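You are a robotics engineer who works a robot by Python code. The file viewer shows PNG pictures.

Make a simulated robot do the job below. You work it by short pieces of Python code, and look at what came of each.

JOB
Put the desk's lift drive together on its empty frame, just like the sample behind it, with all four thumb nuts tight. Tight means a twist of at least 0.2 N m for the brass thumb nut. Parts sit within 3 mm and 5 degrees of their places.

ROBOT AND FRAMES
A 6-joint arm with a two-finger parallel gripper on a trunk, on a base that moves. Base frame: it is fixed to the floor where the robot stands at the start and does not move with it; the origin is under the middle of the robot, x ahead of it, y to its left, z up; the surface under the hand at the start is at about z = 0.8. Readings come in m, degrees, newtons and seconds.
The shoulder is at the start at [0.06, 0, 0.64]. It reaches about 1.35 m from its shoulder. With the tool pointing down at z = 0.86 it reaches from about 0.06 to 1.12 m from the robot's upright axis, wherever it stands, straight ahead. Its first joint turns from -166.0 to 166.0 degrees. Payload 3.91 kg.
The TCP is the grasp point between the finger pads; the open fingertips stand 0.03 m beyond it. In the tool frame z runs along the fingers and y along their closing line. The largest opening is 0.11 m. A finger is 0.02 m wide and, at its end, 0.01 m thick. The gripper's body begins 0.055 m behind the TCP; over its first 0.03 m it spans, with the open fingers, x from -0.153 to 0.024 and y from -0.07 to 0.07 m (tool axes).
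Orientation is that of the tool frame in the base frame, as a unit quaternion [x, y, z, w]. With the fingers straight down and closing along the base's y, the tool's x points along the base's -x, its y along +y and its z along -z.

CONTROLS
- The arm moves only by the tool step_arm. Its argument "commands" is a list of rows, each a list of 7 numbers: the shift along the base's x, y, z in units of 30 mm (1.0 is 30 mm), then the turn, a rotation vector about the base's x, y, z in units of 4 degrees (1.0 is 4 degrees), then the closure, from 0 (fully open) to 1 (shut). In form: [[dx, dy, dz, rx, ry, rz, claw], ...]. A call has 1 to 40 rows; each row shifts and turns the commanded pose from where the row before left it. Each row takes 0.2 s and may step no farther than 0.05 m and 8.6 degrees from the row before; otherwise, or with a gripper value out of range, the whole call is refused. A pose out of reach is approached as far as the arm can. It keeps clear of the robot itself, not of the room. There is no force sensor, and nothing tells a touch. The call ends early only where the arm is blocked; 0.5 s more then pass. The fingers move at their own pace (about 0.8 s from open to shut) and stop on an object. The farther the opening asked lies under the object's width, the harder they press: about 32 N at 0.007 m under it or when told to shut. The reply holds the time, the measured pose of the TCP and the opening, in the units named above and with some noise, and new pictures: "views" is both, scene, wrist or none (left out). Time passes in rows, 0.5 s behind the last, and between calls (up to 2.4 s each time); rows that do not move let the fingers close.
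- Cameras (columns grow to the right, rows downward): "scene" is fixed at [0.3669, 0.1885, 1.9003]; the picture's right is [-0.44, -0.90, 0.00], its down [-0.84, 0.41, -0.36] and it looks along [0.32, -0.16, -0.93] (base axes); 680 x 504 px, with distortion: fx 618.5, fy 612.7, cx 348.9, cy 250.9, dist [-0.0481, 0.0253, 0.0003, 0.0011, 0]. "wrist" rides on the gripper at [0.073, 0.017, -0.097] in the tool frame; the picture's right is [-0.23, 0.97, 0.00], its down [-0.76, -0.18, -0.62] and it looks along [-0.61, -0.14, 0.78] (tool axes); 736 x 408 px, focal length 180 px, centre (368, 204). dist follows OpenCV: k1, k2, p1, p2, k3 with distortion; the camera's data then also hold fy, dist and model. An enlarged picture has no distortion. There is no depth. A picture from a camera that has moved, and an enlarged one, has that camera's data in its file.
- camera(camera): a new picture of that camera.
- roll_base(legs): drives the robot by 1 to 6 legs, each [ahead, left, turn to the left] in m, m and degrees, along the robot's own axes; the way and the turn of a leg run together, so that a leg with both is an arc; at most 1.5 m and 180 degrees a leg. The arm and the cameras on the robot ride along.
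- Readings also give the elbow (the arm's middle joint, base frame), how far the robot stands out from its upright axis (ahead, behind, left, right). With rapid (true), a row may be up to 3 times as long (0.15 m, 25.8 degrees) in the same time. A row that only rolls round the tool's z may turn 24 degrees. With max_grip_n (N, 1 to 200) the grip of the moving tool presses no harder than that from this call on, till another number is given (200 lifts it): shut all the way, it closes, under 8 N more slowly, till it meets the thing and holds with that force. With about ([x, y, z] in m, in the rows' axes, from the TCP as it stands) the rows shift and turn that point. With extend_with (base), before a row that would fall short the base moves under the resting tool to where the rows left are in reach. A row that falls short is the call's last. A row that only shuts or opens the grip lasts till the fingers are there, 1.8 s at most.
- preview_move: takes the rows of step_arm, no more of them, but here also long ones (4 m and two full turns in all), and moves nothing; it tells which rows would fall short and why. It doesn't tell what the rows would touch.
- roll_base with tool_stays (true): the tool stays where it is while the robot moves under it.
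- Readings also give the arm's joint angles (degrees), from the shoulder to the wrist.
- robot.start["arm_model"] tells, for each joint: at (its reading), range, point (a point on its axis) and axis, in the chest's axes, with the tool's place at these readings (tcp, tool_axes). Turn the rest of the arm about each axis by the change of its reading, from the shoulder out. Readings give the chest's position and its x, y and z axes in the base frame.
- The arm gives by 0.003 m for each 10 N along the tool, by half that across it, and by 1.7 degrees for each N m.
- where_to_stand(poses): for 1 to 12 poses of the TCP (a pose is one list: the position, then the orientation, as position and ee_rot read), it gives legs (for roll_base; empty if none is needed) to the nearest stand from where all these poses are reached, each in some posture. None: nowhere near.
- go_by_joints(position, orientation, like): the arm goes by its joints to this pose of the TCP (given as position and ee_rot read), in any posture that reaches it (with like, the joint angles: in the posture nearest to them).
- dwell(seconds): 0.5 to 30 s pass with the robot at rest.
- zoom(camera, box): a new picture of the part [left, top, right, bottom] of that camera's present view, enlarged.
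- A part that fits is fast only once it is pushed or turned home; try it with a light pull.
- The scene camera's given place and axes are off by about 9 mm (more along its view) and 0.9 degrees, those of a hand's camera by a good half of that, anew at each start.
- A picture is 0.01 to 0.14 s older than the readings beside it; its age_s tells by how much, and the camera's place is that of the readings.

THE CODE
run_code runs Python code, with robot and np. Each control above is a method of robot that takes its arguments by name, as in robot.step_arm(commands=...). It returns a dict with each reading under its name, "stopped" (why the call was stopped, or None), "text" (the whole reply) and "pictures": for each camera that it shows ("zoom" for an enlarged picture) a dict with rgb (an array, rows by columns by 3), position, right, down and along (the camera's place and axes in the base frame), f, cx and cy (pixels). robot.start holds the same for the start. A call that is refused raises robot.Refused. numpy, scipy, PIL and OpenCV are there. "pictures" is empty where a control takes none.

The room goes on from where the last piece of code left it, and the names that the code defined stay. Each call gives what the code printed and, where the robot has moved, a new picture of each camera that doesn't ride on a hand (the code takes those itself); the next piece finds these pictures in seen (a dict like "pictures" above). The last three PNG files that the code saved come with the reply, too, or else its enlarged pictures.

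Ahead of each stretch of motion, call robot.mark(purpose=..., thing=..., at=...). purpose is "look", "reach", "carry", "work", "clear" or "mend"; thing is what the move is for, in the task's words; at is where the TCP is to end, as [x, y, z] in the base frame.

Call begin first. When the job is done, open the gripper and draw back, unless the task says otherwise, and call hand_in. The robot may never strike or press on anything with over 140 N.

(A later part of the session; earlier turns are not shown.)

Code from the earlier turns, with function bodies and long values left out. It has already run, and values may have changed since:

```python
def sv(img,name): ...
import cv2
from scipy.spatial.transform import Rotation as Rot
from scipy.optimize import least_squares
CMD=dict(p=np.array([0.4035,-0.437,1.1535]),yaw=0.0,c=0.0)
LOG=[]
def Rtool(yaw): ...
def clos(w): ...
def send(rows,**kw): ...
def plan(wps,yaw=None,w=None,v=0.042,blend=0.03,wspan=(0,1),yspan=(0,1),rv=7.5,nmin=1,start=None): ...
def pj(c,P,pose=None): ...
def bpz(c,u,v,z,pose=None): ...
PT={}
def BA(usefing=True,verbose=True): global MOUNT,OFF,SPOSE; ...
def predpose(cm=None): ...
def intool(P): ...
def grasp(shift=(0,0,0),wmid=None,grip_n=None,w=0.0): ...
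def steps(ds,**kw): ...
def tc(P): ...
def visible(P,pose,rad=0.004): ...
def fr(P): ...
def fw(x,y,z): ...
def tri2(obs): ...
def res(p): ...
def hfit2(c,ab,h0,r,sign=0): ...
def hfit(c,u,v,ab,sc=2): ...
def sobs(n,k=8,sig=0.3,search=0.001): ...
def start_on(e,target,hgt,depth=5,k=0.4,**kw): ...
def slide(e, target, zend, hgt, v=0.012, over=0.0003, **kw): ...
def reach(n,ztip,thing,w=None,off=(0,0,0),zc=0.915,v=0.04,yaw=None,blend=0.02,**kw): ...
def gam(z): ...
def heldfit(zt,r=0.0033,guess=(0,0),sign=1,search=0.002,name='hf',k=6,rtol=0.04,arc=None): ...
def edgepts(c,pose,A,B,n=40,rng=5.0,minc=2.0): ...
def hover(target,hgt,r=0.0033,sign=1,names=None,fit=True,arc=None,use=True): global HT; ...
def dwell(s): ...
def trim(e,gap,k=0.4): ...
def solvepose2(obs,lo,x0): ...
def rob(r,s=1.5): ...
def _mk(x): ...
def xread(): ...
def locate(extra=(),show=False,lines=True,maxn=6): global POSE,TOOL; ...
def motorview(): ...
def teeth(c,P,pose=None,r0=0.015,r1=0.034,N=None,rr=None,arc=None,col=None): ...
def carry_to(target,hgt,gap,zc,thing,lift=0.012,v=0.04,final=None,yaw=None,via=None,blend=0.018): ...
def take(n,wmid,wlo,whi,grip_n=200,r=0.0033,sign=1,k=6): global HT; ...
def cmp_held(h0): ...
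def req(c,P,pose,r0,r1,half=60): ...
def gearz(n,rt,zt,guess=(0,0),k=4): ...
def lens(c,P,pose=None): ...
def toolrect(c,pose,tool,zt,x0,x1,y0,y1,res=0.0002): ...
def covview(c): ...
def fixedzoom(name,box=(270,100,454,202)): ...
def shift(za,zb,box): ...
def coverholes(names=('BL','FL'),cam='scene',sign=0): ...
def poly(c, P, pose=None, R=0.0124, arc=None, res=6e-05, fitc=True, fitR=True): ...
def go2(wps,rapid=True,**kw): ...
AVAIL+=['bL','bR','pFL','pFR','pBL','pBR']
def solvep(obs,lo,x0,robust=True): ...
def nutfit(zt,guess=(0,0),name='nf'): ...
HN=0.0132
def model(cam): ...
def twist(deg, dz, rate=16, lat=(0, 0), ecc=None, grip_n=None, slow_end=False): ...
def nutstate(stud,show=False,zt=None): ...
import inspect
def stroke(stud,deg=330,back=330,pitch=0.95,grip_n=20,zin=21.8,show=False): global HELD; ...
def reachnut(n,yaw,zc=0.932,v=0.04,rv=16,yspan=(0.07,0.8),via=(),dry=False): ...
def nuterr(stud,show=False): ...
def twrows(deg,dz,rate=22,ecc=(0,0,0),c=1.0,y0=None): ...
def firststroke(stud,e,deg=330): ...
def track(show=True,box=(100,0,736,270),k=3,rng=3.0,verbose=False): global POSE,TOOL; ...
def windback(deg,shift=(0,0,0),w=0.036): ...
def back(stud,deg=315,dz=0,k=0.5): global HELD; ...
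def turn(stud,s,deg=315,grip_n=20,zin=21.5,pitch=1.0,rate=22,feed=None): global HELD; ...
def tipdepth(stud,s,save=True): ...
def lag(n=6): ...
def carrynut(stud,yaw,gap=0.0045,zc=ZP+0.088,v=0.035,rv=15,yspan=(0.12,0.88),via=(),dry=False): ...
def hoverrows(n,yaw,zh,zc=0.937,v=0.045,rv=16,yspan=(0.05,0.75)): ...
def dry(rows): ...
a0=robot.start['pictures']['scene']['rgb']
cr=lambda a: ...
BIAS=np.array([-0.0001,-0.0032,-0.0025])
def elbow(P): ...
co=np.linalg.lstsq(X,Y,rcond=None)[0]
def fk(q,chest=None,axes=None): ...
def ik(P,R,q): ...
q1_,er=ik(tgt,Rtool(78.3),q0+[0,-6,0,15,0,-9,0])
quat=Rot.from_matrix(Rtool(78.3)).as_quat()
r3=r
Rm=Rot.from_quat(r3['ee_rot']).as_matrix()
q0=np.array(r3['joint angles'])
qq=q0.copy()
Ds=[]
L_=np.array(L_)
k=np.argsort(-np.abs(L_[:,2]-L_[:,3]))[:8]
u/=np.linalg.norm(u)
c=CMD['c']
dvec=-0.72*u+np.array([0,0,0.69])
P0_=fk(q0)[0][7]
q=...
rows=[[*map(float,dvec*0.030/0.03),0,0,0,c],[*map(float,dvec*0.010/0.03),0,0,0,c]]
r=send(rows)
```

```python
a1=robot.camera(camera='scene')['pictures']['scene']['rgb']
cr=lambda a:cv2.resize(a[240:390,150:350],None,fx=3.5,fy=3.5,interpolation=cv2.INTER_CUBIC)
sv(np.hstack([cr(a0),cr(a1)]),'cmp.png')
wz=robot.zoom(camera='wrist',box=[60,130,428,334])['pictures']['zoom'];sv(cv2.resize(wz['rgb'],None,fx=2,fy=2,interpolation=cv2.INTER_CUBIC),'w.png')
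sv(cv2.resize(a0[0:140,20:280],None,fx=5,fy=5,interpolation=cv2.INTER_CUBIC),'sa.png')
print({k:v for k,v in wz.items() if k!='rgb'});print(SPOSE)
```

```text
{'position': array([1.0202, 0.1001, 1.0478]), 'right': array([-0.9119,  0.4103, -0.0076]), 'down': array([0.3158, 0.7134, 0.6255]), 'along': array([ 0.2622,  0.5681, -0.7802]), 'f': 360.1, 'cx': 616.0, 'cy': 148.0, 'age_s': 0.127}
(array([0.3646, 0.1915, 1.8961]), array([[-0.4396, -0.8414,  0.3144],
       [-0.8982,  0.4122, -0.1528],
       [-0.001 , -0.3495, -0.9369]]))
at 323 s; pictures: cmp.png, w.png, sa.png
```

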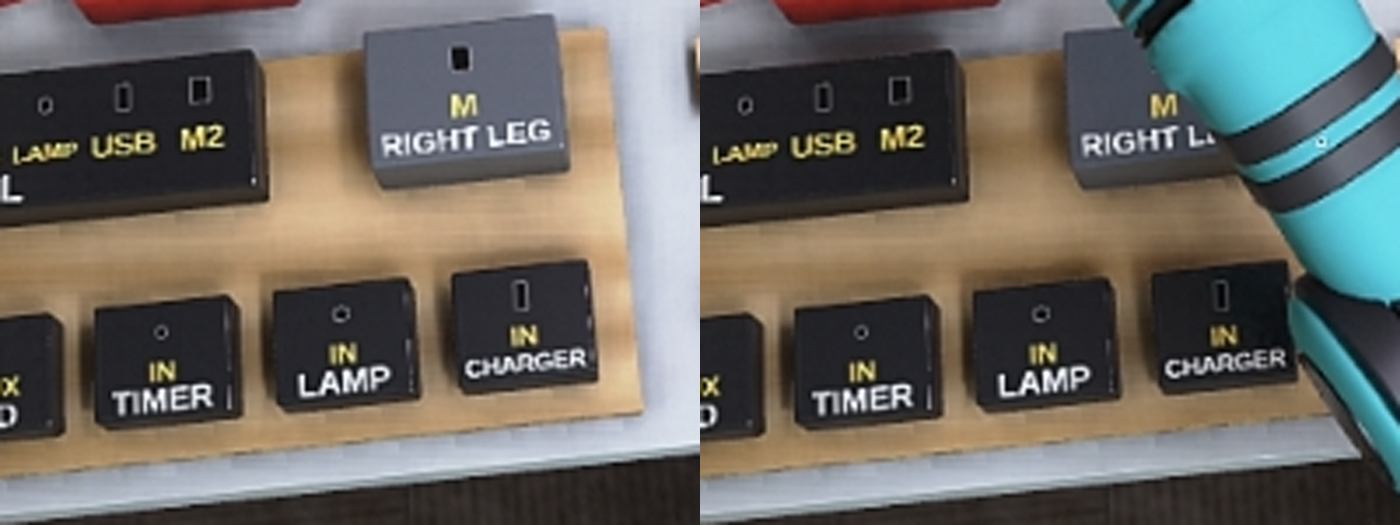

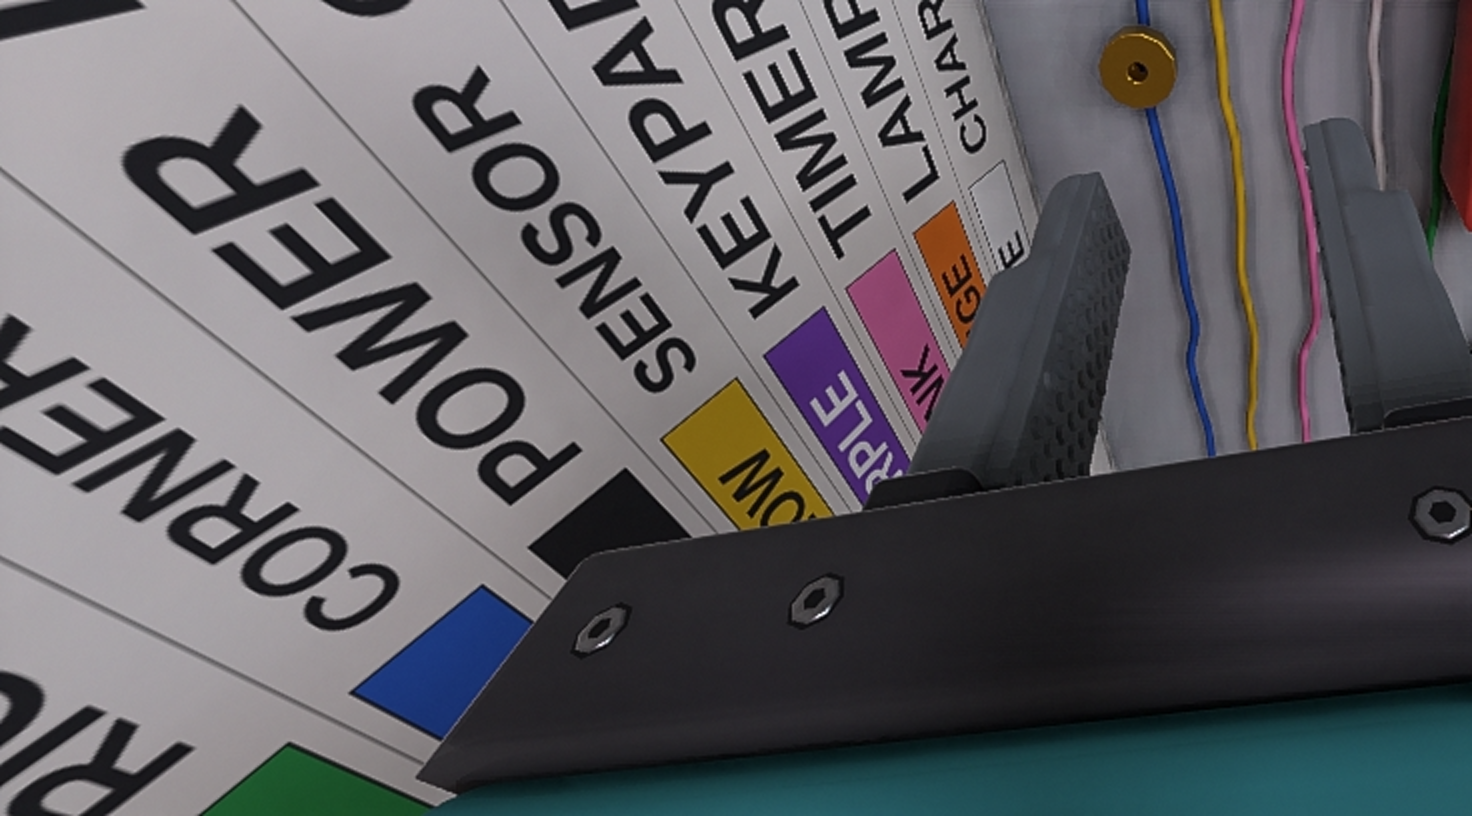

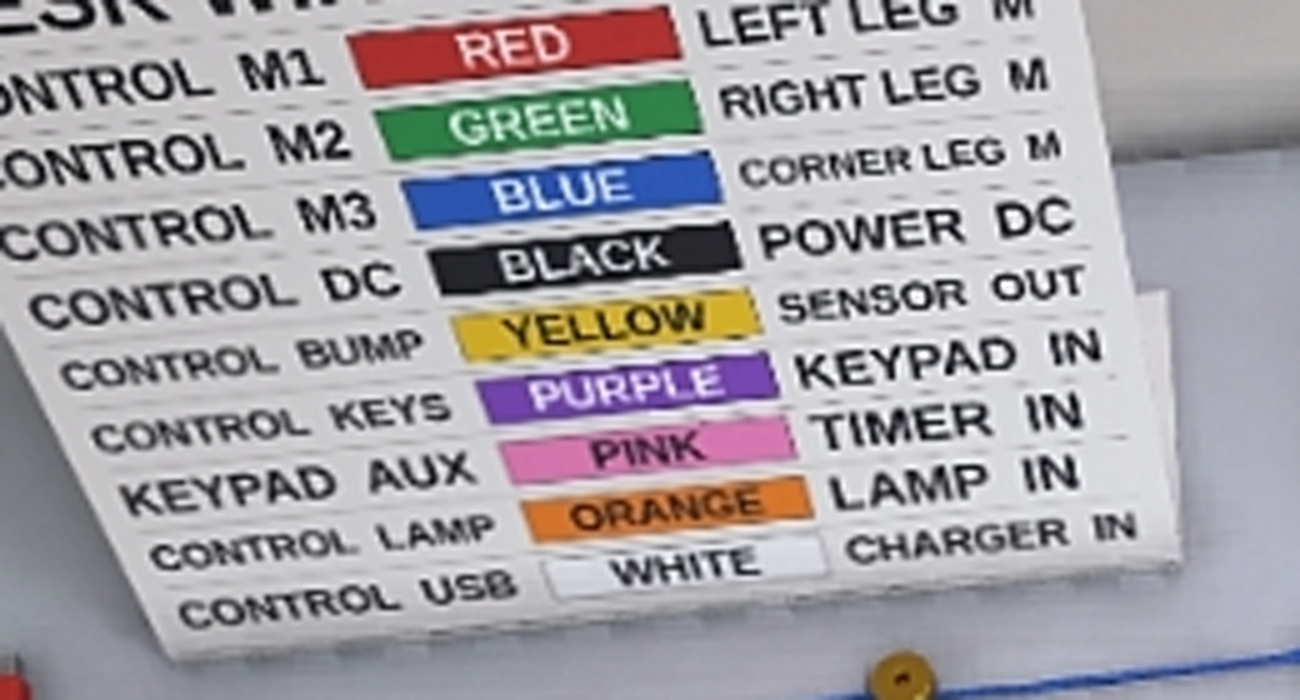

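```python
sc0=robot.start['pictures']['scene'];print({k:v for k,v in sc0.items() if k!='rgb'})
Rm=Rot.from_quat(r['ee_rot']).as_matrix()
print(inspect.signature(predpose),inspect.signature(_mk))
x=np.r_[xread(),Rot.from_matrix(Rm@Rtool(CMD['yaw']).T).as_rotvec()];pose,tool=_mk(x);print(pose[0],tool[0])
pairs={'white_br':((828,574),(1003,160)),'orange_br':((815,516),(951,202)),'pink_br':((799,456),(894,249)),'purple_br':((782,396),(827,307)),'yellow_br':((764,333),(737,378)),'black_br':((745,269),(626,468)),'blue_br':((726,202),(483,585)),'blue_tr':((710,151),(350,693)),'green_br':((705,134),(290,743)),'nut':((903,678),(1137,70))}
Ps={}
for k,(us,uw) in pairs.items():
    us=((us[0]+0.5)/5-0.5+20,(us[1]+0.5)/5-0.5);uw=((uw[0]+0.5)/2-0.5,(uw[1]+0.5)/2-0.5)
    def res(P): return np.r_[(pj(sc0,P,SPOSE)[0]-us)*2,pj(wz,P,pose)[0]-uw]
    o=least_squares(res,np.array([1.15,0.2,0.85]));Ps[k]=o.x;print(k,fr(o.x).round(1),np.abs(o.fun).max().round(1))
Q=np.array([fr(v) for k,v in Ps.items() if k!='nut']);cf=np.polyfit(Q[:,2],Q[:,1],1);ny=fr(Ps['nut'])[1]
print('lean',np.degrees(np.arctan(cf[0])),'gap from the nut centre at heights over the plate',[(h,round(np.polyval(cf,h)-ny,1)) for h in (-11,20,75,105,150)])
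```

```text
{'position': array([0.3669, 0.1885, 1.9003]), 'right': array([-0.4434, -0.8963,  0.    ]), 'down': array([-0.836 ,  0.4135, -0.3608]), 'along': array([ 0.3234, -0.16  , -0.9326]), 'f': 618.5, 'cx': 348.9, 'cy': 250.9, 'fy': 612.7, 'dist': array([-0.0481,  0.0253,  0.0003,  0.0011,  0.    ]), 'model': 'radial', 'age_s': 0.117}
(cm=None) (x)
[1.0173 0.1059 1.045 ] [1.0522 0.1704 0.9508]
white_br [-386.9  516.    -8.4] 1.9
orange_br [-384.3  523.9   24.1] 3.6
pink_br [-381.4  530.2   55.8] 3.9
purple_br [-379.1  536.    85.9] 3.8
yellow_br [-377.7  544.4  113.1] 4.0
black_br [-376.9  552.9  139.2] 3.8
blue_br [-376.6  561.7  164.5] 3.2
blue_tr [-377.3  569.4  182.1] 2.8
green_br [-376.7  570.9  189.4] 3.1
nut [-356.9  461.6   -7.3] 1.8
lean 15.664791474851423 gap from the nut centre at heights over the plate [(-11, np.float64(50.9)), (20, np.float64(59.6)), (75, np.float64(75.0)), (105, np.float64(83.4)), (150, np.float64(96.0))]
at 323 s; pictures: none, as the robot has not moved
```

```python
names=['white_br','orange_br','pink_br','purple_br','yellow_br','black_br','blue_br','green_br']
for lab,c_,ps,get in (('wrist',wz,pose,lambda k:((pairs[k][1][0]+0.5)/2-0.5,(pairs[k][1][1]+0.5)/2-0.5)),('scene',sc0,SPOSE,lambda k:((pairs[k][0][0]+0.5)/5-0.5+20,(pairs[k][0][1]+0.5)/5-0.5))):
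    U=np.array([get(k) for k in names])
    def pts(p): return np.array([fw(p[0]+k*p[2],p[1]+k*p[3],-8+k*p[4]) for k in range(8)])
    o=least_squares(lambda p:(pj(c_,pts(p),ps)-U).ravel(),[-385,516,0,9,26]);p=o.x
    N=bpz(c_,*get('nut'),PT['nutA'][2],ps);ny=fr(np.ravel(N))[1]
    print(lab,p.round(2),'rms',np.std(o.fun).round(2),'lean',np.degrees(np.arctan2(p[3],p[4])).round(1),'nut y',ny.round(1),[(h,round(p[1]+(h+8)*p[3]/p[4]-ny,1)) for h in (75,105,150)])
```

```text
wrist [-388.32  517.33    0.12    9.85   27.6 ] rms 0.53 lean 19.6 nut y 461.2 [(75, np.float64(85.8)), (105, np.float64(96.5)), (150, np.float64(112.5))]
scene [-383.78  513.58   -0.54   11.76   23.68] rms 0.2 lean 26.4 nut y 457.8 [(75, np.float64(97.0)), (105, np.float64(111.9)), (150, np.float64(134.2))]
at 323 s; pictures: none, as the robot has not moved
```

```python
d_=np.array([1.0835,0.1749,0.856])-np.array(r['position']);p=CMD['p'].copy()
rows=plan([p+d_+[0,0,0.018],p+d_],v=0.024,blend=0.015)
for q in rows: q[4]=0.42/4/len(rows)
P=np.array(r['position'])+np.cumsum(np.array(rows)[:,:3],0)*0.03
print([(q.round(3).tolist(),round(elbow(q)[2],3)) for q in P]);print(robot.preview_move(commands=[[float(x) for x in q] for q in rows])['text'])
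assert min(elbow(q)[2] for q in P)>0.955
robot.mark(purpose='reach',thing='thumb nut',at=[1.0847,0.1749,0.834])
r=send(rows);print(r['elbow'],r['chest axes'][0])
locate(['nutA'],lines=False,maxn=1)
T=intool(PT['nutA']);print(T*1000);t,rel=nutfit(T[2],(T[0],T[1]))
w=robot.camera(camera='wrist')['pictures']['wrist']['rgb'];sv(cv2.resize(w,None,fx=2,fy=2,interpolation=cv2.INTER_CUBIC),'w.png')
```

```text
[([1.055, 0.172, 0.945], np.float64(0.988)), ([1.061, 0.172, 0.931], np.float64(0.985)), ([1.068, 0.173, 0.912], np.float64(0.979)), ([1.076, 0.174, 0.893], np.float64(0.972)), ([1.082, 0.175, 0.874], np.float64(0.967)), ([1.084, 0.175, 0.861], np.float64(0.97)), ([1.084, 0.175, 0.856], np.float64(0.971))]
every row is in reach
t 325.0 pos [1.0845 0.1735 0.8566] d(mm) [-1.6  0.1  0.4] rot err [-0.1  -0.23  0.  ] open 0.0383 q [-9.7, 50.9, 0.0, 34.6, -0.3, 93.9, -69.2]  
[0.5428, 0.0799, 0.9794] [1.0, 0.0, -0.0066]
tool [1.0847 0.1724 0.8559] dev [-1.06 -2.79 -2.6 ] deg [-0. -0. -0.] sd [0.31 0.52 1.06] {'nutA': 0.0} {}
[-2.2361 -1.0722 44.2552]
nut in tool: hole [-2.22 -1.07 44.26] rim [-2.24 -1.12 44.26] R 13.03 flat angle to pads -7.8
at 325 s; pictures: scene, nf.png, w.png
```

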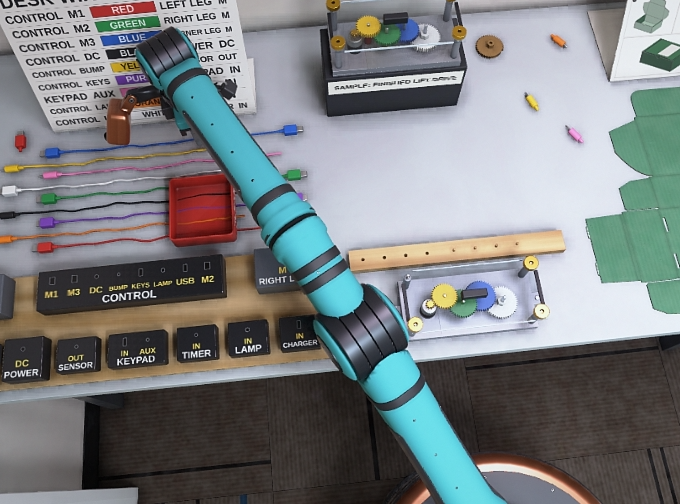

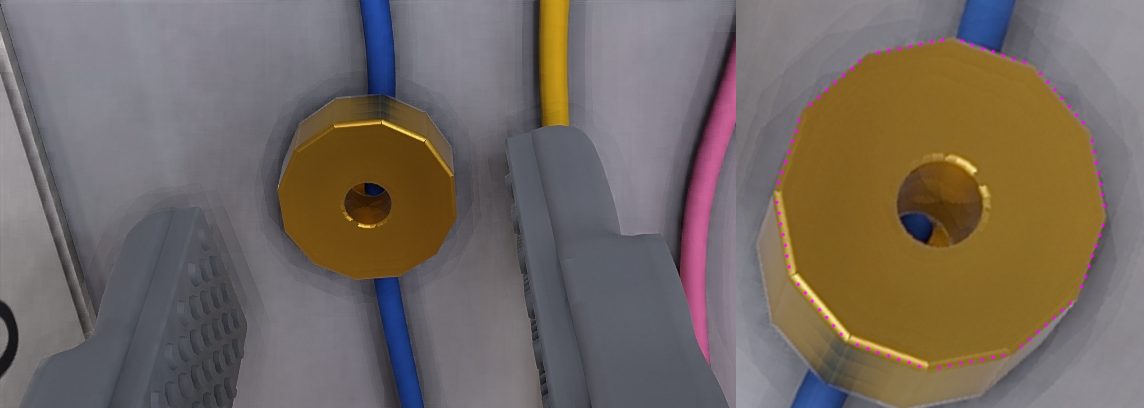

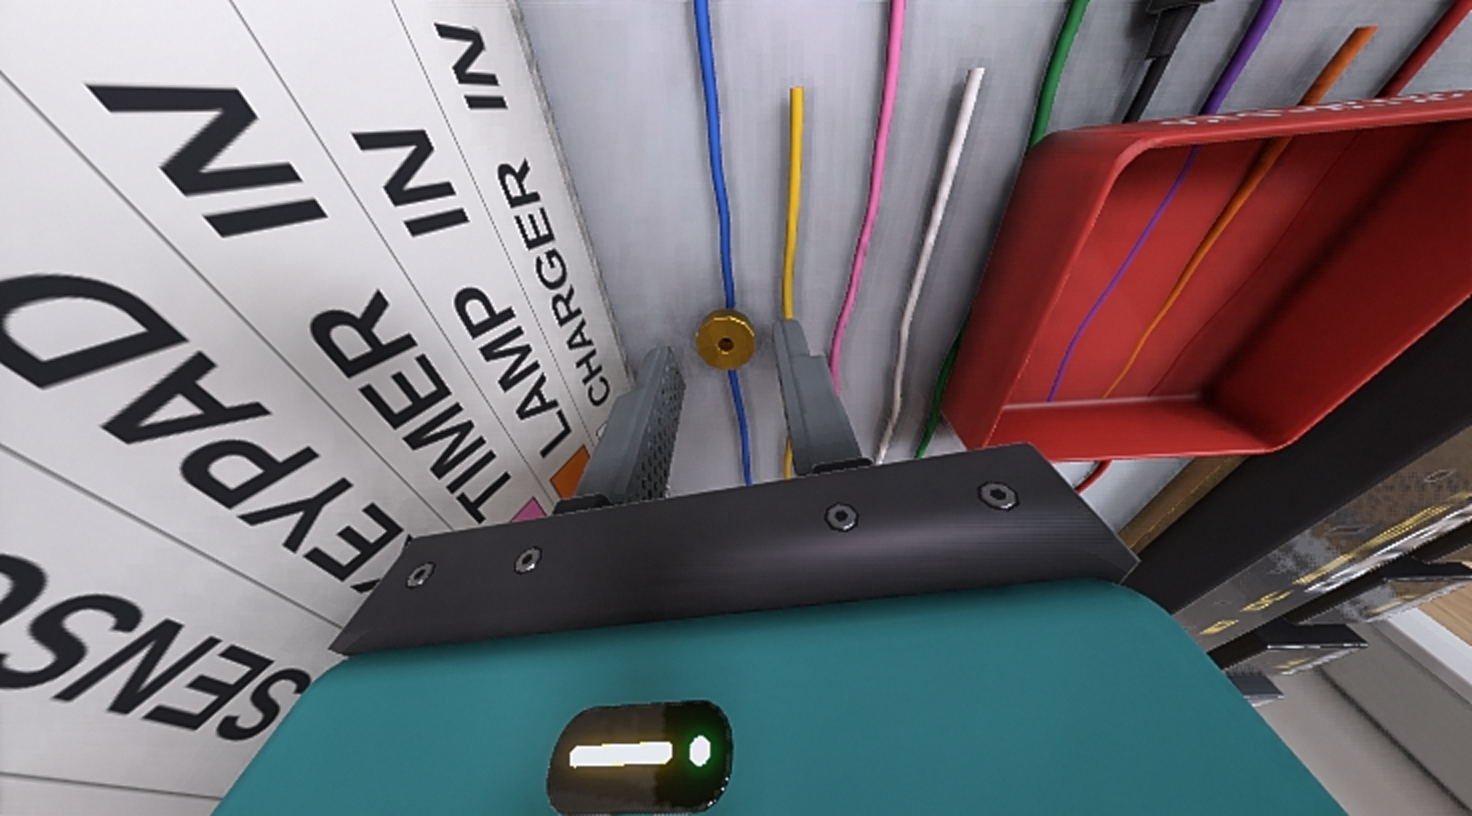

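```python
sh=TOOL[1]@np.array([-0.0021,-0.0010,0.0215]);c=clos(0.036)
rows=[[*(np.array([sh[0]*a,sh[1]*a,sh[2]*b])/0.03),0,0,0,c] for a,b in ((0.6,0.25),(0.4,0.4),(0,0.23),(0,0.12))]
r=send(rows);print(r['elbow'],r['chest axes'][0])
locate(['nutA'],lines=False,maxn=1)
T=intool(PT['nutA']);print(T*1000);t,rel=nutfit(T[2],(T[0],T[1]))
```

```text
t 326.4 pos [1.0848 0.1741 0.8321] d(mm) [-2.7 -1.2 -2.6] rot err [-0.43 -0.2   0.09] open 0.0365 q [-9.8, 50.8, 0.0, 37.1, -0.4, 91.7, -69.1]  
[0.5387, 0.0829, 0.9812] [1.0, 0.0, -0.0066]
tool [1.0865 0.1744 0.8326] dev [-0.61 -2.69 -4.4 ] deg [ 0.01 -0.01 -0.  ] sd [0.31 0.57 1.02] {'nutA': 0.0} {}
[ 0.0575  0.3511 20.9526]
nut in tool: hole [ 0.08  0.35 20.95] rim [ 0.03  0.32 20.95] R 13.05 flat angle to pads -8.3
at 326 s; pictures: scene, nf.png
```

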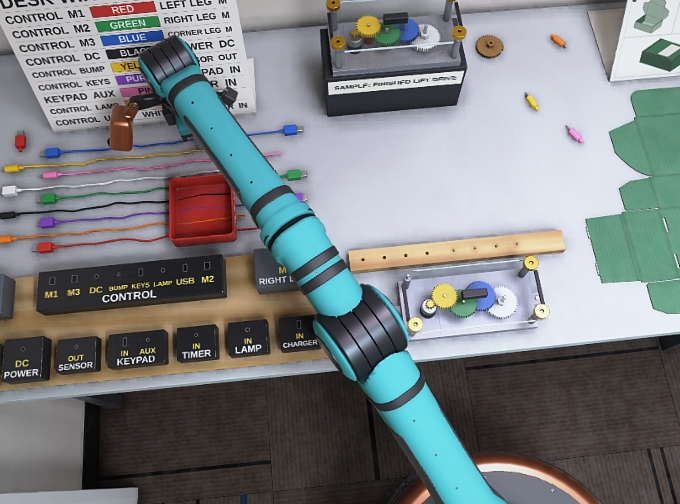

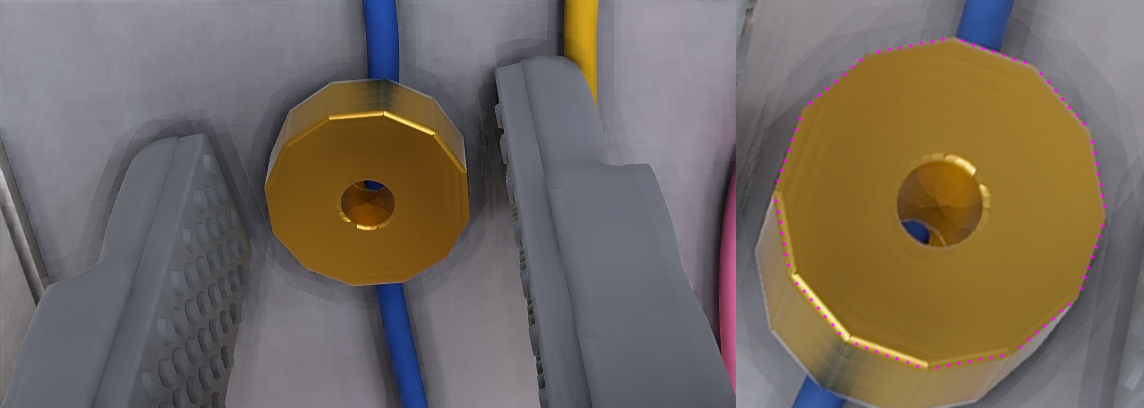

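```python
sh=TOOL[1]@np.array([0.0002,0.0004,-0.0010])
grasp(sh,wmid=0.030,grip_n=20)
send([[0,0,0,0,0,0,1.0]])
locate(['nutA'],lines=False,maxn=1)
T=intool(PT['nutA']);t,rel=nutfit(T[2],(T[0],T[1]))
for h in (0.85,0.87):
    print(h,[fr(np.ravel(bpz(sc0,u_,v_,h,SPOSE))).round(0).tolist() for u_,v_ in ((169,177),(231,173),(237,236),(170,241))])
print(CMD['p'],CMD['yaw'],fr(CMD['p']+OFF+BIAS))
```

```text
t 327.5 pos [1.085  0.1737 0.8326] d(mm) [-2.1 -1.5 -3.1] rot err [-0.1  -0.23  0.09] open 0.0247 q [-9.7, 50.7, 0.0, 37.1, -0.1, 91.6, -69.2]  
t 327.7 pos [1.0872 0.1755 0.8338] d(mm) [ 0.1  0.3 -1.9] rot err [-0.1  -0.23  0.09] open 0.0246 q [-9.7, 50.7, 0.0, 37.1, -0.1, 91.6, -69.2]  
tool [1.0861 0.1745 0.8328] dev [-0.61 -2.41 -5.23] deg [-0.    0.01 -0.  ] sd [0.31 0.57 1.02] {'nutA': 0.0} {}
nut in tool: hole [ 0.13 -0.11 21.12] rim [ 0.12 -0.14 21.12] R 13.0 flat angle to pads -8.3
0.85 [[-406.0, 349.0, 36.0], [-290.0, 345.0, 36.0], [-283.0, 216.0, 36.0], [-405.0, 218.0, 36.0]]
0.87 [[-401.0, 338.0, 56.0], [-286.0, 335.0, 56.0], [-280.0, 207.0, 56.0], [-399.0, 210.0, 56.0]]
[1.0871 0.1752 0.8357] 78.87724475922938 [-355.8237  462.2889   21.0693]
at 328 s; pictures: scene, nf.png
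```

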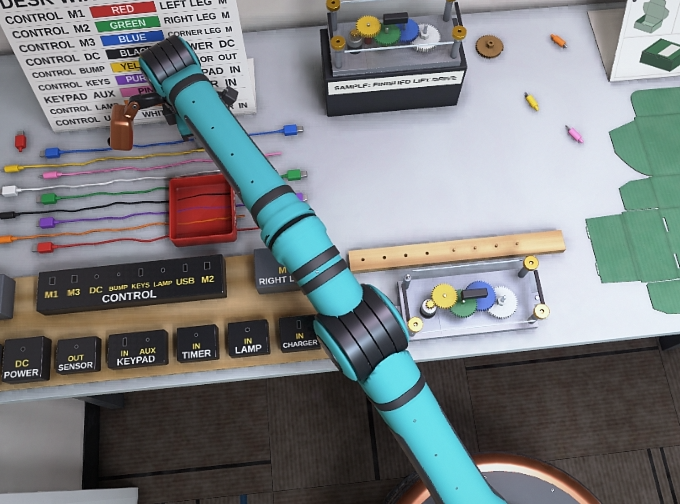

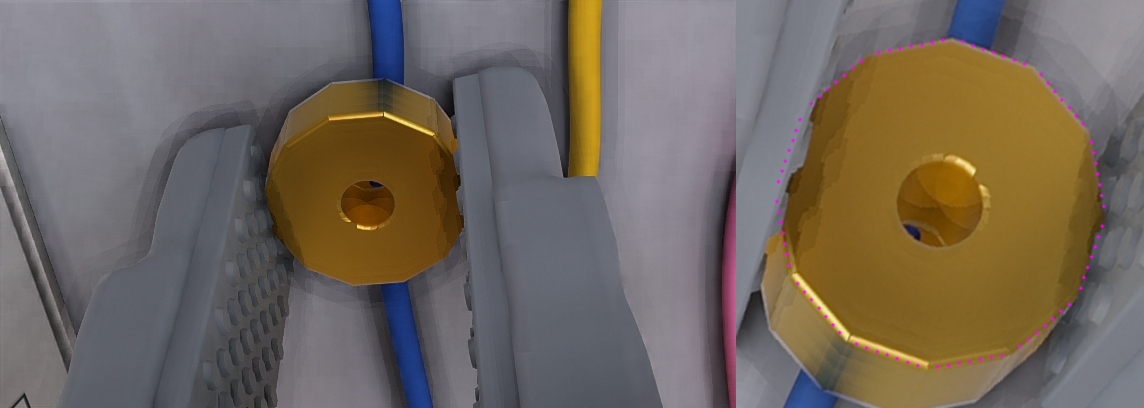

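```python
BIAS=np.array([-0.0006,-0.0024,-0.0052]);HT=np.array([0.00015,-0.0001,0.0211]);AVAIL.remove('nutA');HELD=(0.013,0.020,0.034)
yw=161.0;p=CMD['p'].copy();e_=tc(PT['pBL']+[0,0,0.006+HN]-Rtool(yw)@HT)
rows=plan([p+[0,0,0.005]],v=0.012);st=dict(p=p+[0,0,0.005],yaw=CMD['yaw'],c=CMD['c'])
rows+=plan([tc(fw(-354,458,45)),tc(fw(-285,395,122)),tc(fw(11.4,99.7,124)),e_+[0,0,0.002]],start=st,blend=0.04,v=0.04,yaw=yw,yspan=(0.25,0.92),rv=7.5)
rows+=[[0,0,-0.002/0.03,0,0,0,CMD['c']]]
for q in rows[5:15]: q[3]=0.08/4/10;q[4]=0.22/4/10
P=p+np.cumsum(np.array(rows)[:,:3],0)*0.03;Y=CMD['yaw']+np.cumsum(np.array(rows)[:,5])*4
print([(*fr(q+OFF+BIAS).round(0).tolist(),round(y),round(float(elbow(q)[2]),3)) for q,y in zip(P,Y)])
pv=robot.preview_move(commands=[[float(x) for x in q] for q in rows])['text'];print(pv)
assert min(elbow(q)[2] for q in P)>0.958 and 'every row' in pv
robot.mark(purpose='carry',thing='thumb nut',at=[float(x) for x in PT['pBL']+[0,0,HN+HT[2]-0.0045]])
r=send(rows)
e=nuterr('pBL',show=True)
```

```text
[(-356.0, 462.0, 23.0, 79, 0.969), (-355.0, 460.0, 35.0, 79, 0.97), (-344.0, 449.0, 55.0, 79, 0.991), (-326.0, 432.0, 76.0, 79, 1.023), (-307.0, 415.0, 98.0, 79, 1.051), (-286.0, 395.0, 115.0, 79, 1.079), (-263.0, 373.0, 122.0, 85, 1.106), (-239.0, 349.0, 122.0, 92, 1.13), (-215.0, 326.0, 122.0, 99, 1.151), (-192.0, 302.0, 123.0, 107, 1.168), (-168.0, 279.0, 123.0, 114, 1.182), (-144.0, 255.0, 123.0, 121, 1.195), (-121.0, 231.0, 123.0, 128, 1.205), (-97.0, 208.0, 123.0, 135, 1.214), (-74.0, 184.0, 123.0, 143, 1.221), (-50.0, 161.0, 124.0, 150, 1.226), (-26.0, 137.0, 124.0, 157, 1.23), (-3.0, 114.0, 123.0, 161, 1.233), (11.0, 100.0, 117.0, 161, 1.233), (12.0, 100.0, 108.0, 161, 1.233), (12.0, 100.0, 106.0, 161, 1.233)]
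every row is in reach
t 332.9 pos [ 0.6178 -0.0469  0.924 ] d(mm) [-2.6 -1.5  0.2] rot err [ 0.15  0.21 -0.23] open 0.0246 q [4.8, -2.6, 0.0, 108.3, 0.2, 74.3, -165.7]  
track [ 0.6188 -0.0474  0.9228] dev [-1.14 -3.81 -3.31] deg [ 0.228  0.267 -0.244] sd [0.1  0.1  0.12] pts 225 / 259 med 0.33
nut in tool: hole [ 0.2  -0.09 21.1 ] rim [ 0.21 -0.1  21.1 ] R 13.02 flat angle to pads -7.5
err [-0.65 -1.3   7.89]
at 333 s; pictures: scene, track.png, nf.png
```

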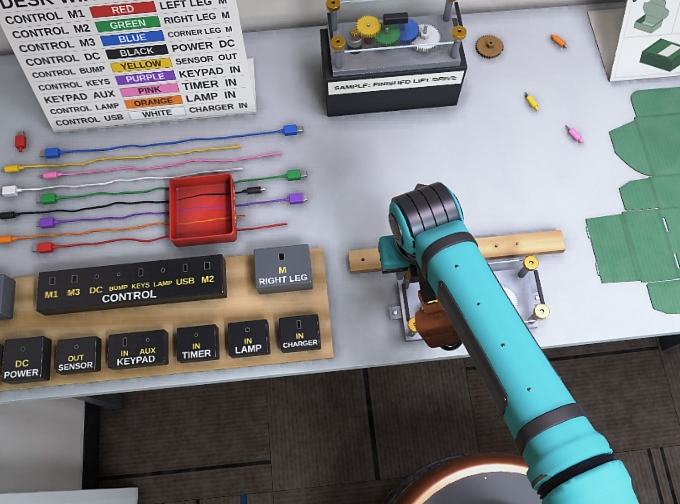

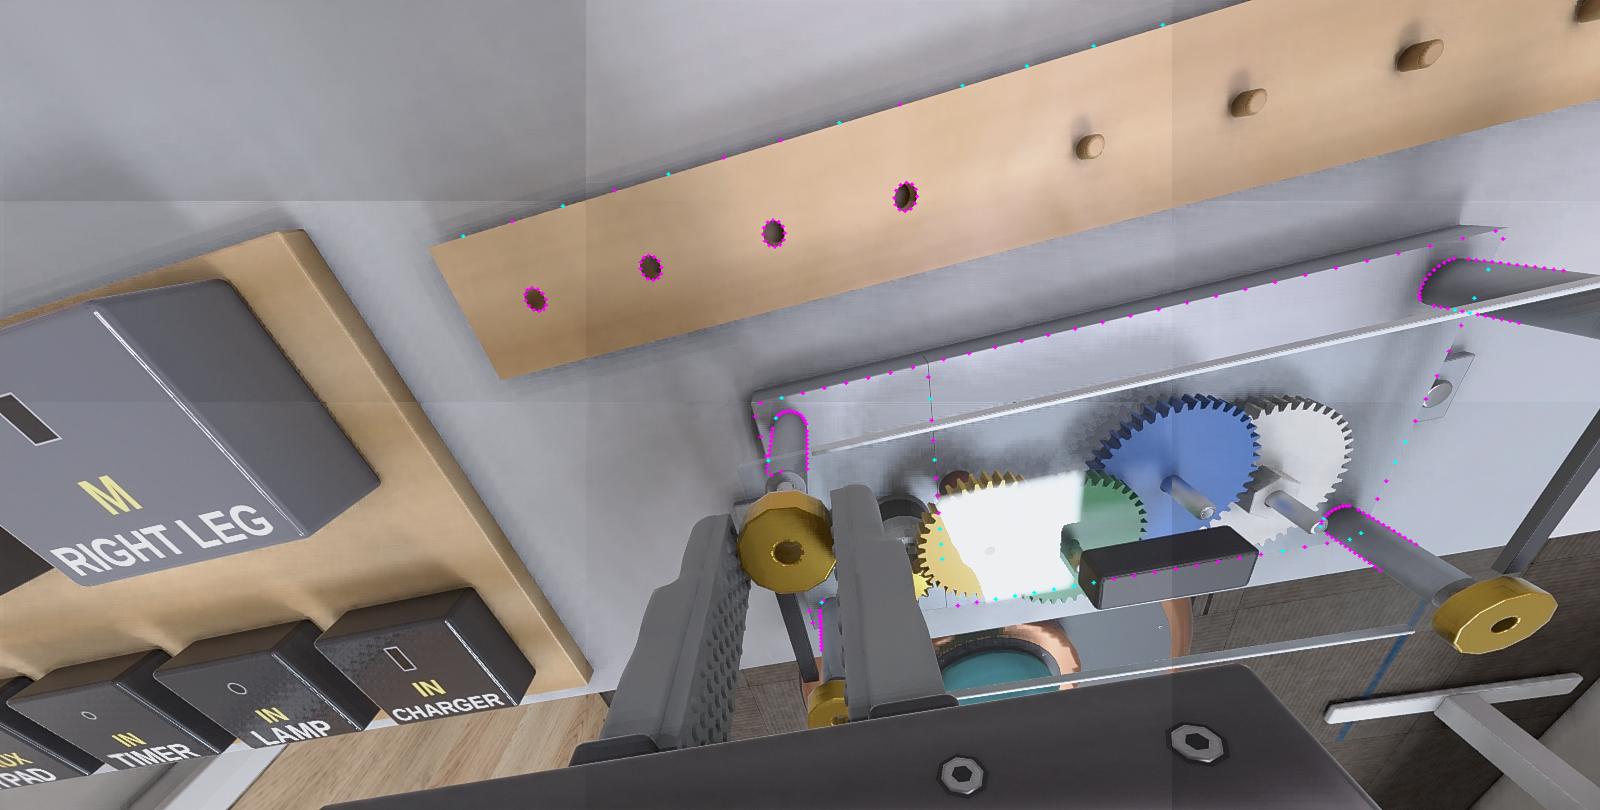

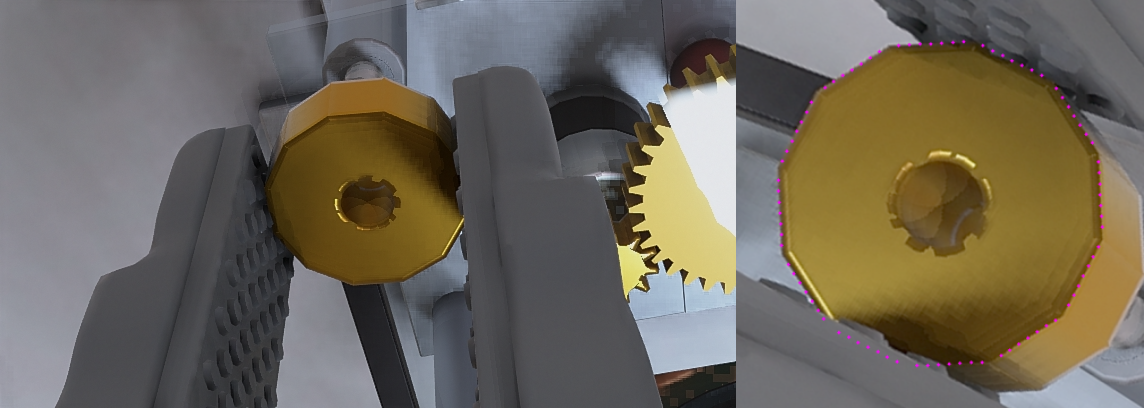

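```python
steps([(-e[0],-e[1],-3.3),(0,0,-2.2)])
e=nuterr('pBL')
```

```text
t 333.5 pos [ 0.6203 -0.0445  0.9189] d(mm) [-0.7 -0.4  0.6] rot err [ 0.15  0.21 -0.23] open 0.0246 q [4.6, -2.5, 0.0, 108.8, 0.2, 73.7, -165.5]  
track [ 0.6196 -0.0457  0.9179] dev [-1.05 -3.33 -2.71] deg [ 0.168  0.214 -0.247] sd [0.09 0.1  0.12] pts 207 / 242 med 0.27
nut in tool: hole [ 0.2  -0.09 21.1 ] rim [ 0.21 -0.1  21.1 ] R 13.01 flat angle to pads -7.5
err [0.13 0.44 2.99]
at 334 s; pictures: scene, nf.png
```

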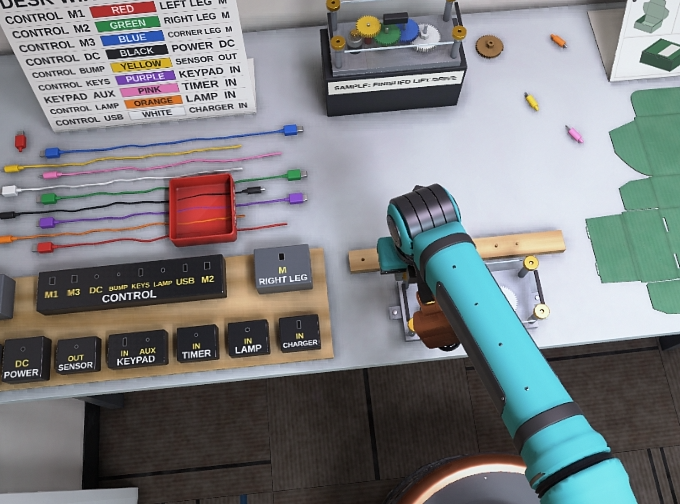

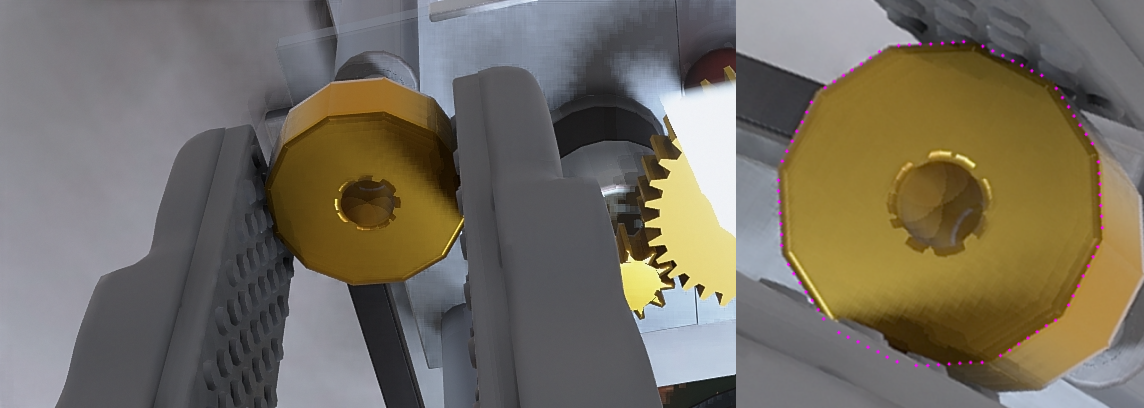

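```python
steps([(-e[0],-e[1]*0.9,-1.4),(0,0,-2.0),(0,0,-2.3),(0,0,-1.8)])
e=nuterr('pBL')
```

```text
t 334.7 pos [ 0.6181 -0.0452  0.9102] d(mm) [-2.8 -0.7 -0.6] rot err [ 0.15  0.21 -0.23] open 0.0246 q [4.6, -2.3, 0.0, 109.4, 0.2, 73.0, -165.5]  
track [ 0.6193 -0.0457  0.9103] dev [-1.25 -3.02 -2.78] deg [ 0.127  0.218 -0.245] sd [0.09 0.09 0.12] pts 209 / 253 med 0.3
nut in tool: hole [ 0.4  -0.09 21.1 ] rim [ 0.41 -0.09 21.1 ] R 13.02 flat angle to pads -9.1
err [-0.02  0.26 -4.58]
at 335 s; pictures: scene, nf.png
```

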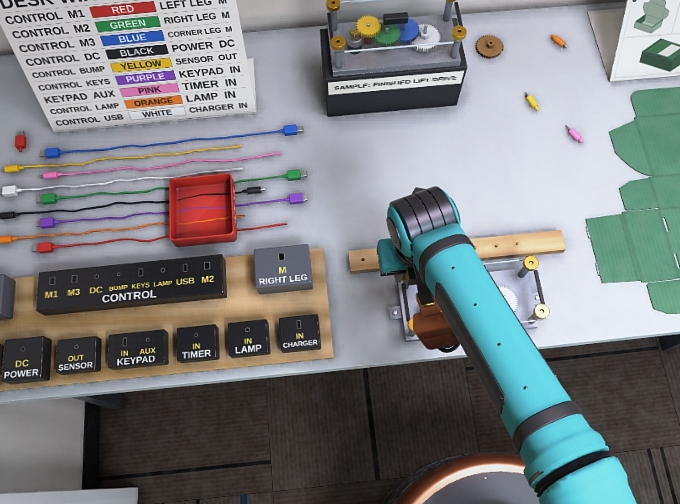

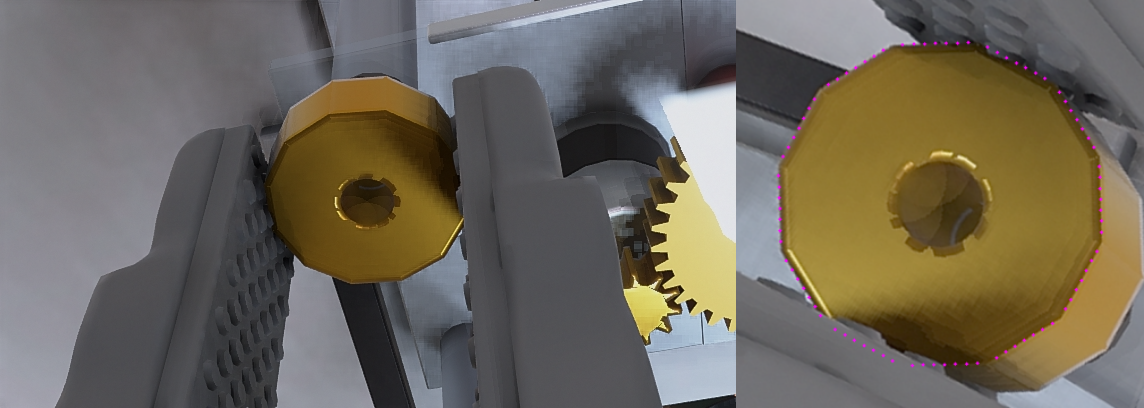

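```python
s=firststroke('pBL',e)
```

```text
t 338.6 pos [ 0.6185 -0.045   0.9087] d(mm) [-2.5 -0.3  0.8] rot err [-0.03  0.34 -0.22] open 0.0246 q [4.6, -2.2, 0.0, 109.5, -0.1, 72.9, 164.7]  
track [ 0.6191 -0.0462  0.9086] dev [-1.44 -3.23 -1.57] deg [-0.177 -0.004 -0.028] sd [0.16 0.1  0.16] pts 157 / 178 med 0.26
nut in tool: hole [ 0.09 -0.   21.1 ] rim [ 0.12  0.08 21.1 ] R 12.59 flat angle to pads -11.0
yaw -169.0 nut top 73.54 (seat 69.2) side miss 0.34; in tool [ 0.41  0.13 20.6 ] nut angle mod 30 30.0 yaw lag -0.028 q7+q1+yaw 0.3
at 339 s; pictures: scene, nf.png
```

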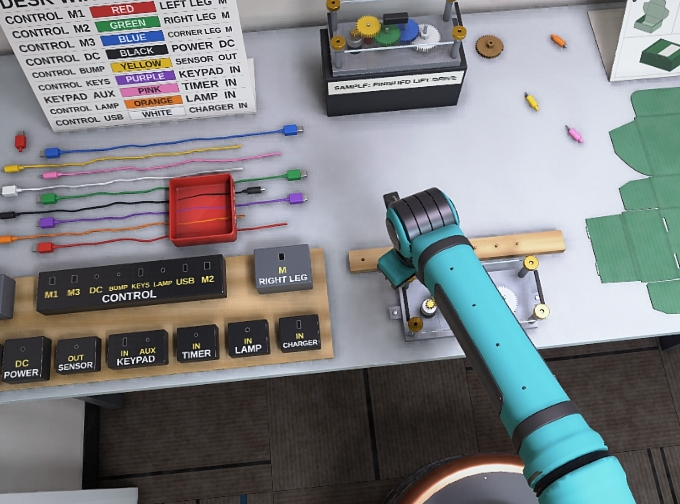

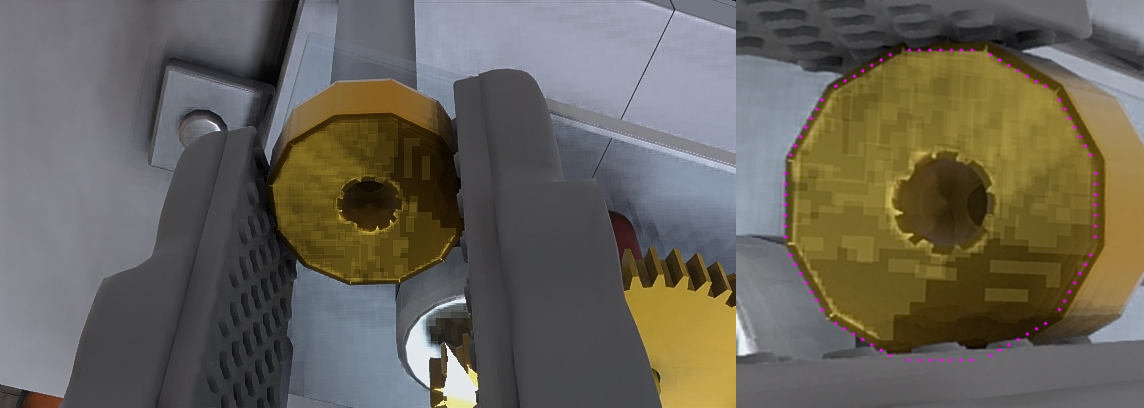

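```python
HT=np.array([0,0,0.0212])
s=back('pBL',330,dz=0.8,k=0)
s=turn('pBL',s,330)
s=back('pBL',330,k=0)
d=tipdepth('pBL',s)
```

```text
t 342.6 pos [ 0.6195 -0.0448  0.9081] d(mm) [-1.5 -0.1 -0.6] rot err [0.15 0.21 0.24] open 0.0354 q [4.7, -2.2, 0.0, 109.6, 0.1, 72.7, -166.0]  
track [ 0.6194 -0.0463  0.9068] dev [-1.15 -3.33 -4.16] deg [0.2   0.169 0.061] sd [0.08 0.07 0.09] pts 243 / 288 med 0.29
nut in tool: hole [-0.34 -0.34 21.2 ] rim [-0.31 -0.36 21.2 ] R 13.13 flat angle to pads -11.9
yaw 161.0 nut top 71.85 (seat 69.2) side miss 0.09; in tool [ 0.1  -0.22 20.5 ] nut angle mod 30 29.2 yaw lag 0.061 q7+q1+yaw -0.3
t 343.5 pos [ 0.6199 -0.045   0.9086] d(mm) [-1.2 -0.5 -0.8] rot err [ 0.08  0.45 -0.  ] open 0.0236 q [4.6, -2.2, 0.0, 109.5, 0.0, 72.9, -165.5]  
t 347.2 pos [ 0.6206 -0.046   0.9066] d(mm) [-0.5 -1.5 -1.8] rot err [-0.24  0.09  0.36] open 0.0234 q [4.5, -2.3, 0.0, 109.7, -0.3, 72.5, 164.2]  
track [ 0.6196 -0.0462  0.9074] dev [-1.1  -3.47 -3.33] deg [-0.194 -0.035  0.742] sd [0.15 0.1  0.15] pts 153 / 169 med 0.32
nut in tool: hole [-0.42 -0.01 21.2 ] rim [-0.3   0.17 21.2 ] R 12.61 flat angle to pads -8.6
yaw -169.0 nut top 72.20 (seat 69.2) side miss 0.45; in tool [-0.1   0.16 20.76] nut angle mod 30 3.1 yaw lag 0.742 q7+q1+yaw -0.3
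t 351.1 pos [ 0.6203 -0.0455  0.9064] d(mm) [-0.8 -1.  -2. ] rot err [0.26 0.19 0.24] open 0.0362 q [4.7, -2.3, 0.0, 109.7, 0.2, 72.5, -166.0]  
track [ 0.6195 -0.046   0.9061] dev [-1.15 -3.3  -4.66] deg [ 0.303  0.191 -0.214] sd [0.07 0.07 0.09] pts 234 / 287 med 0.28
nut in tool: hole [-0.15  0.03 21.2 ] rim [-0.14  0.02 21.2 ] R 13.1 flat angle to pads -8.0
yaw 161.0 nut top 70.85 (seat 69.2) side miss 0.06; in tool [ 0.11  0.1  20.78] nut angle mod 30 2.8 yaw lag -0.214 q7+q1+yaw -0.3
tip depth 5.1 side 0.0 -> nut top 71.3
at 351 s; pictures: scene, nf.png, tip.png
```

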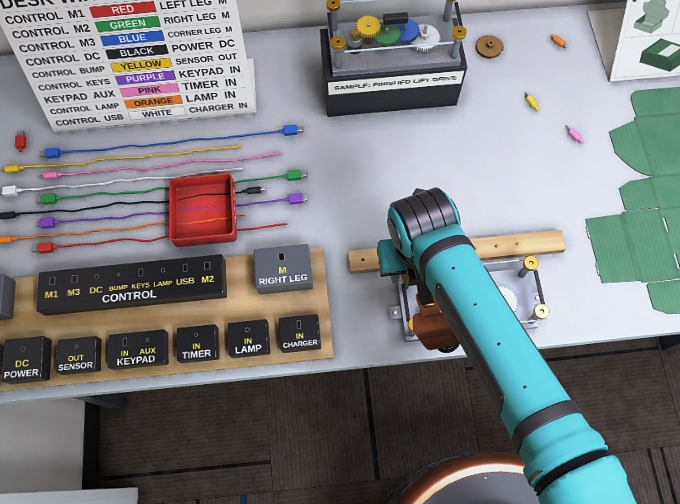

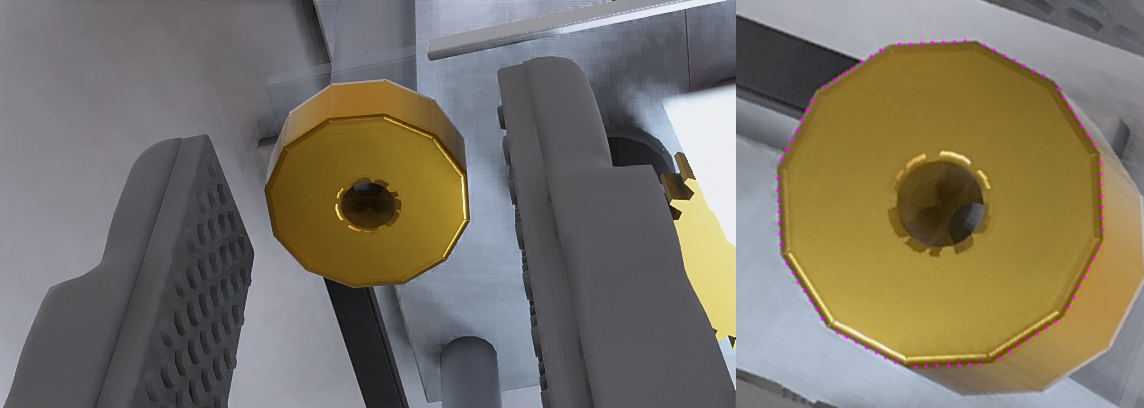

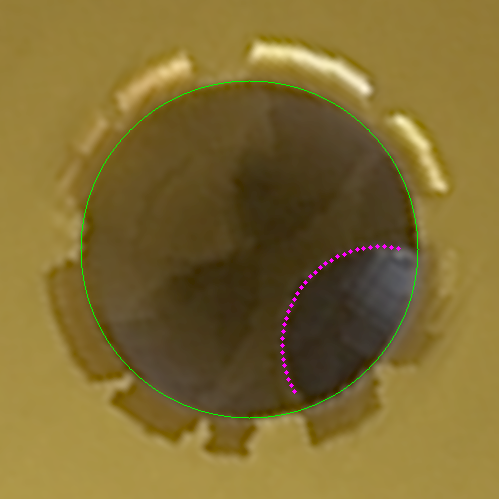

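```python
s=turn('pBL',s,330)
s=back('pBL',330,k=0)
d=tipdepth('pBL',s)
if d>3.85:
    s=turn('pBL',s,330);d=tipdepth('pBL',s)
```

```text
t 352.3 pos [ 0.6207 -0.0461  0.9067] d(mm) [-0.4 -1.7 -2.2] rot err [0.17 0.32 0.24] open 0.0248 q [4.7, -2.2, 0.0, 109.6, 0.2, 72.8, -165.9]  
t 356.1 pos [ 0.6206 -0.0454  0.9057] d(mm) [-0.5 -1.  -2.3] rot err [-0.01  0.11  0.14] open 0.0247 q [4.6, -2.3, 0.0, 109.8, -0.1, 72.3, 164.3]  
track [ 0.6196 -0.0462  0.9068] dev [-1.08 -3.5  -3.52] deg [-0.18   0.016  0.17 ] sd [0.15 0.09 0.16] pts 144 / 170 med 0.32
nut in tool: hole [-0.08 -0.11 21.2 ] rim [-0.07 -0.12 21.2 ] R 13.01 flat angle to pads -4.6
yaw -169.0 nut top 71.19 (seat 69.2) side miss 0.18; in tool [-0.06 -0.11 21.16] nut angle mod 30 6.6 yaw lag 0.17 q7+q1+yaw -0.1
t 360.0 pos [ 0.6202 -0.0451  0.9059] d(mm) [-0.9 -0.7 -2.1] rot err [0.15 0.21 0.24] open 0.0356 q [4.7, -2.2, 0.0, 109.8, 0.2, 72.6, -166.0]  
track [ 0.6192 -0.046   0.906 ] dev [-1.55 -3.26 -4.29] deg [ 0.075  0.328 -0.218] sd [0.07 0.07 0.1 ] pts 239 / 288 med 0.28
nut in tool: hole [ 0.74 -0.2  21.2 ] rim [ 0.67 -0.21 21.2 ] R 12.78 flat angle to pads -4.4
yaw 161.0 nut top 70.13 (seat 69.2) side miss 0.14; in tool [ 0.55 -0.25 21.46] nut angle mod 30 6.3 yaw lag -0.218 q7+q1+yaw -0.3
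tip depth 4.26 side -0.24 -> nut top 70.46
t 360.9 pos [ 0.621  -0.0456  0.9056] d(mm) [-0.4 -1.1 -2.5] rot err [0.3  0.41 0.36] open 0.025 q [4.7, -2.1, 0.0, 109.7, 0.2, 72.6, -166.1]  
t 364.6 pos [ 0.619  -0.0451  0.9058] d(mm) [-2.4 -0.6 -1.3] rot err [-0.23 -0.02  0.02] open 0.025 q [4.6, -2.3, 0.0, 109.9, -0.2, 72.2, 164.4]  
track [ 0.6199 -0.0462  0.9057] dev [-1.13 -3.5  -3.77] deg [-0.084 -0.084  0.571] sd [0.17 0.1  0.16] pts 151 / 172 med 0.31
nut in tool: hole [-0.39 -0.13 21.2 ] rim [-0.38 -0.15 21.2 ] R 13.03 flat angle to pads -5.3
yaw -169.0 nut top 70.05 (seat 69.2) side miss 0.21; in tool [-0.37 -0.13 21.17] nut angle mod 30 6.2 yaw lag 0.571 q7+q1+yaw -0.0
tip depth 3.3 side 0.0 -> nut top 69.5
at 365 s; pictures: scene, nf.png, tip.png
```

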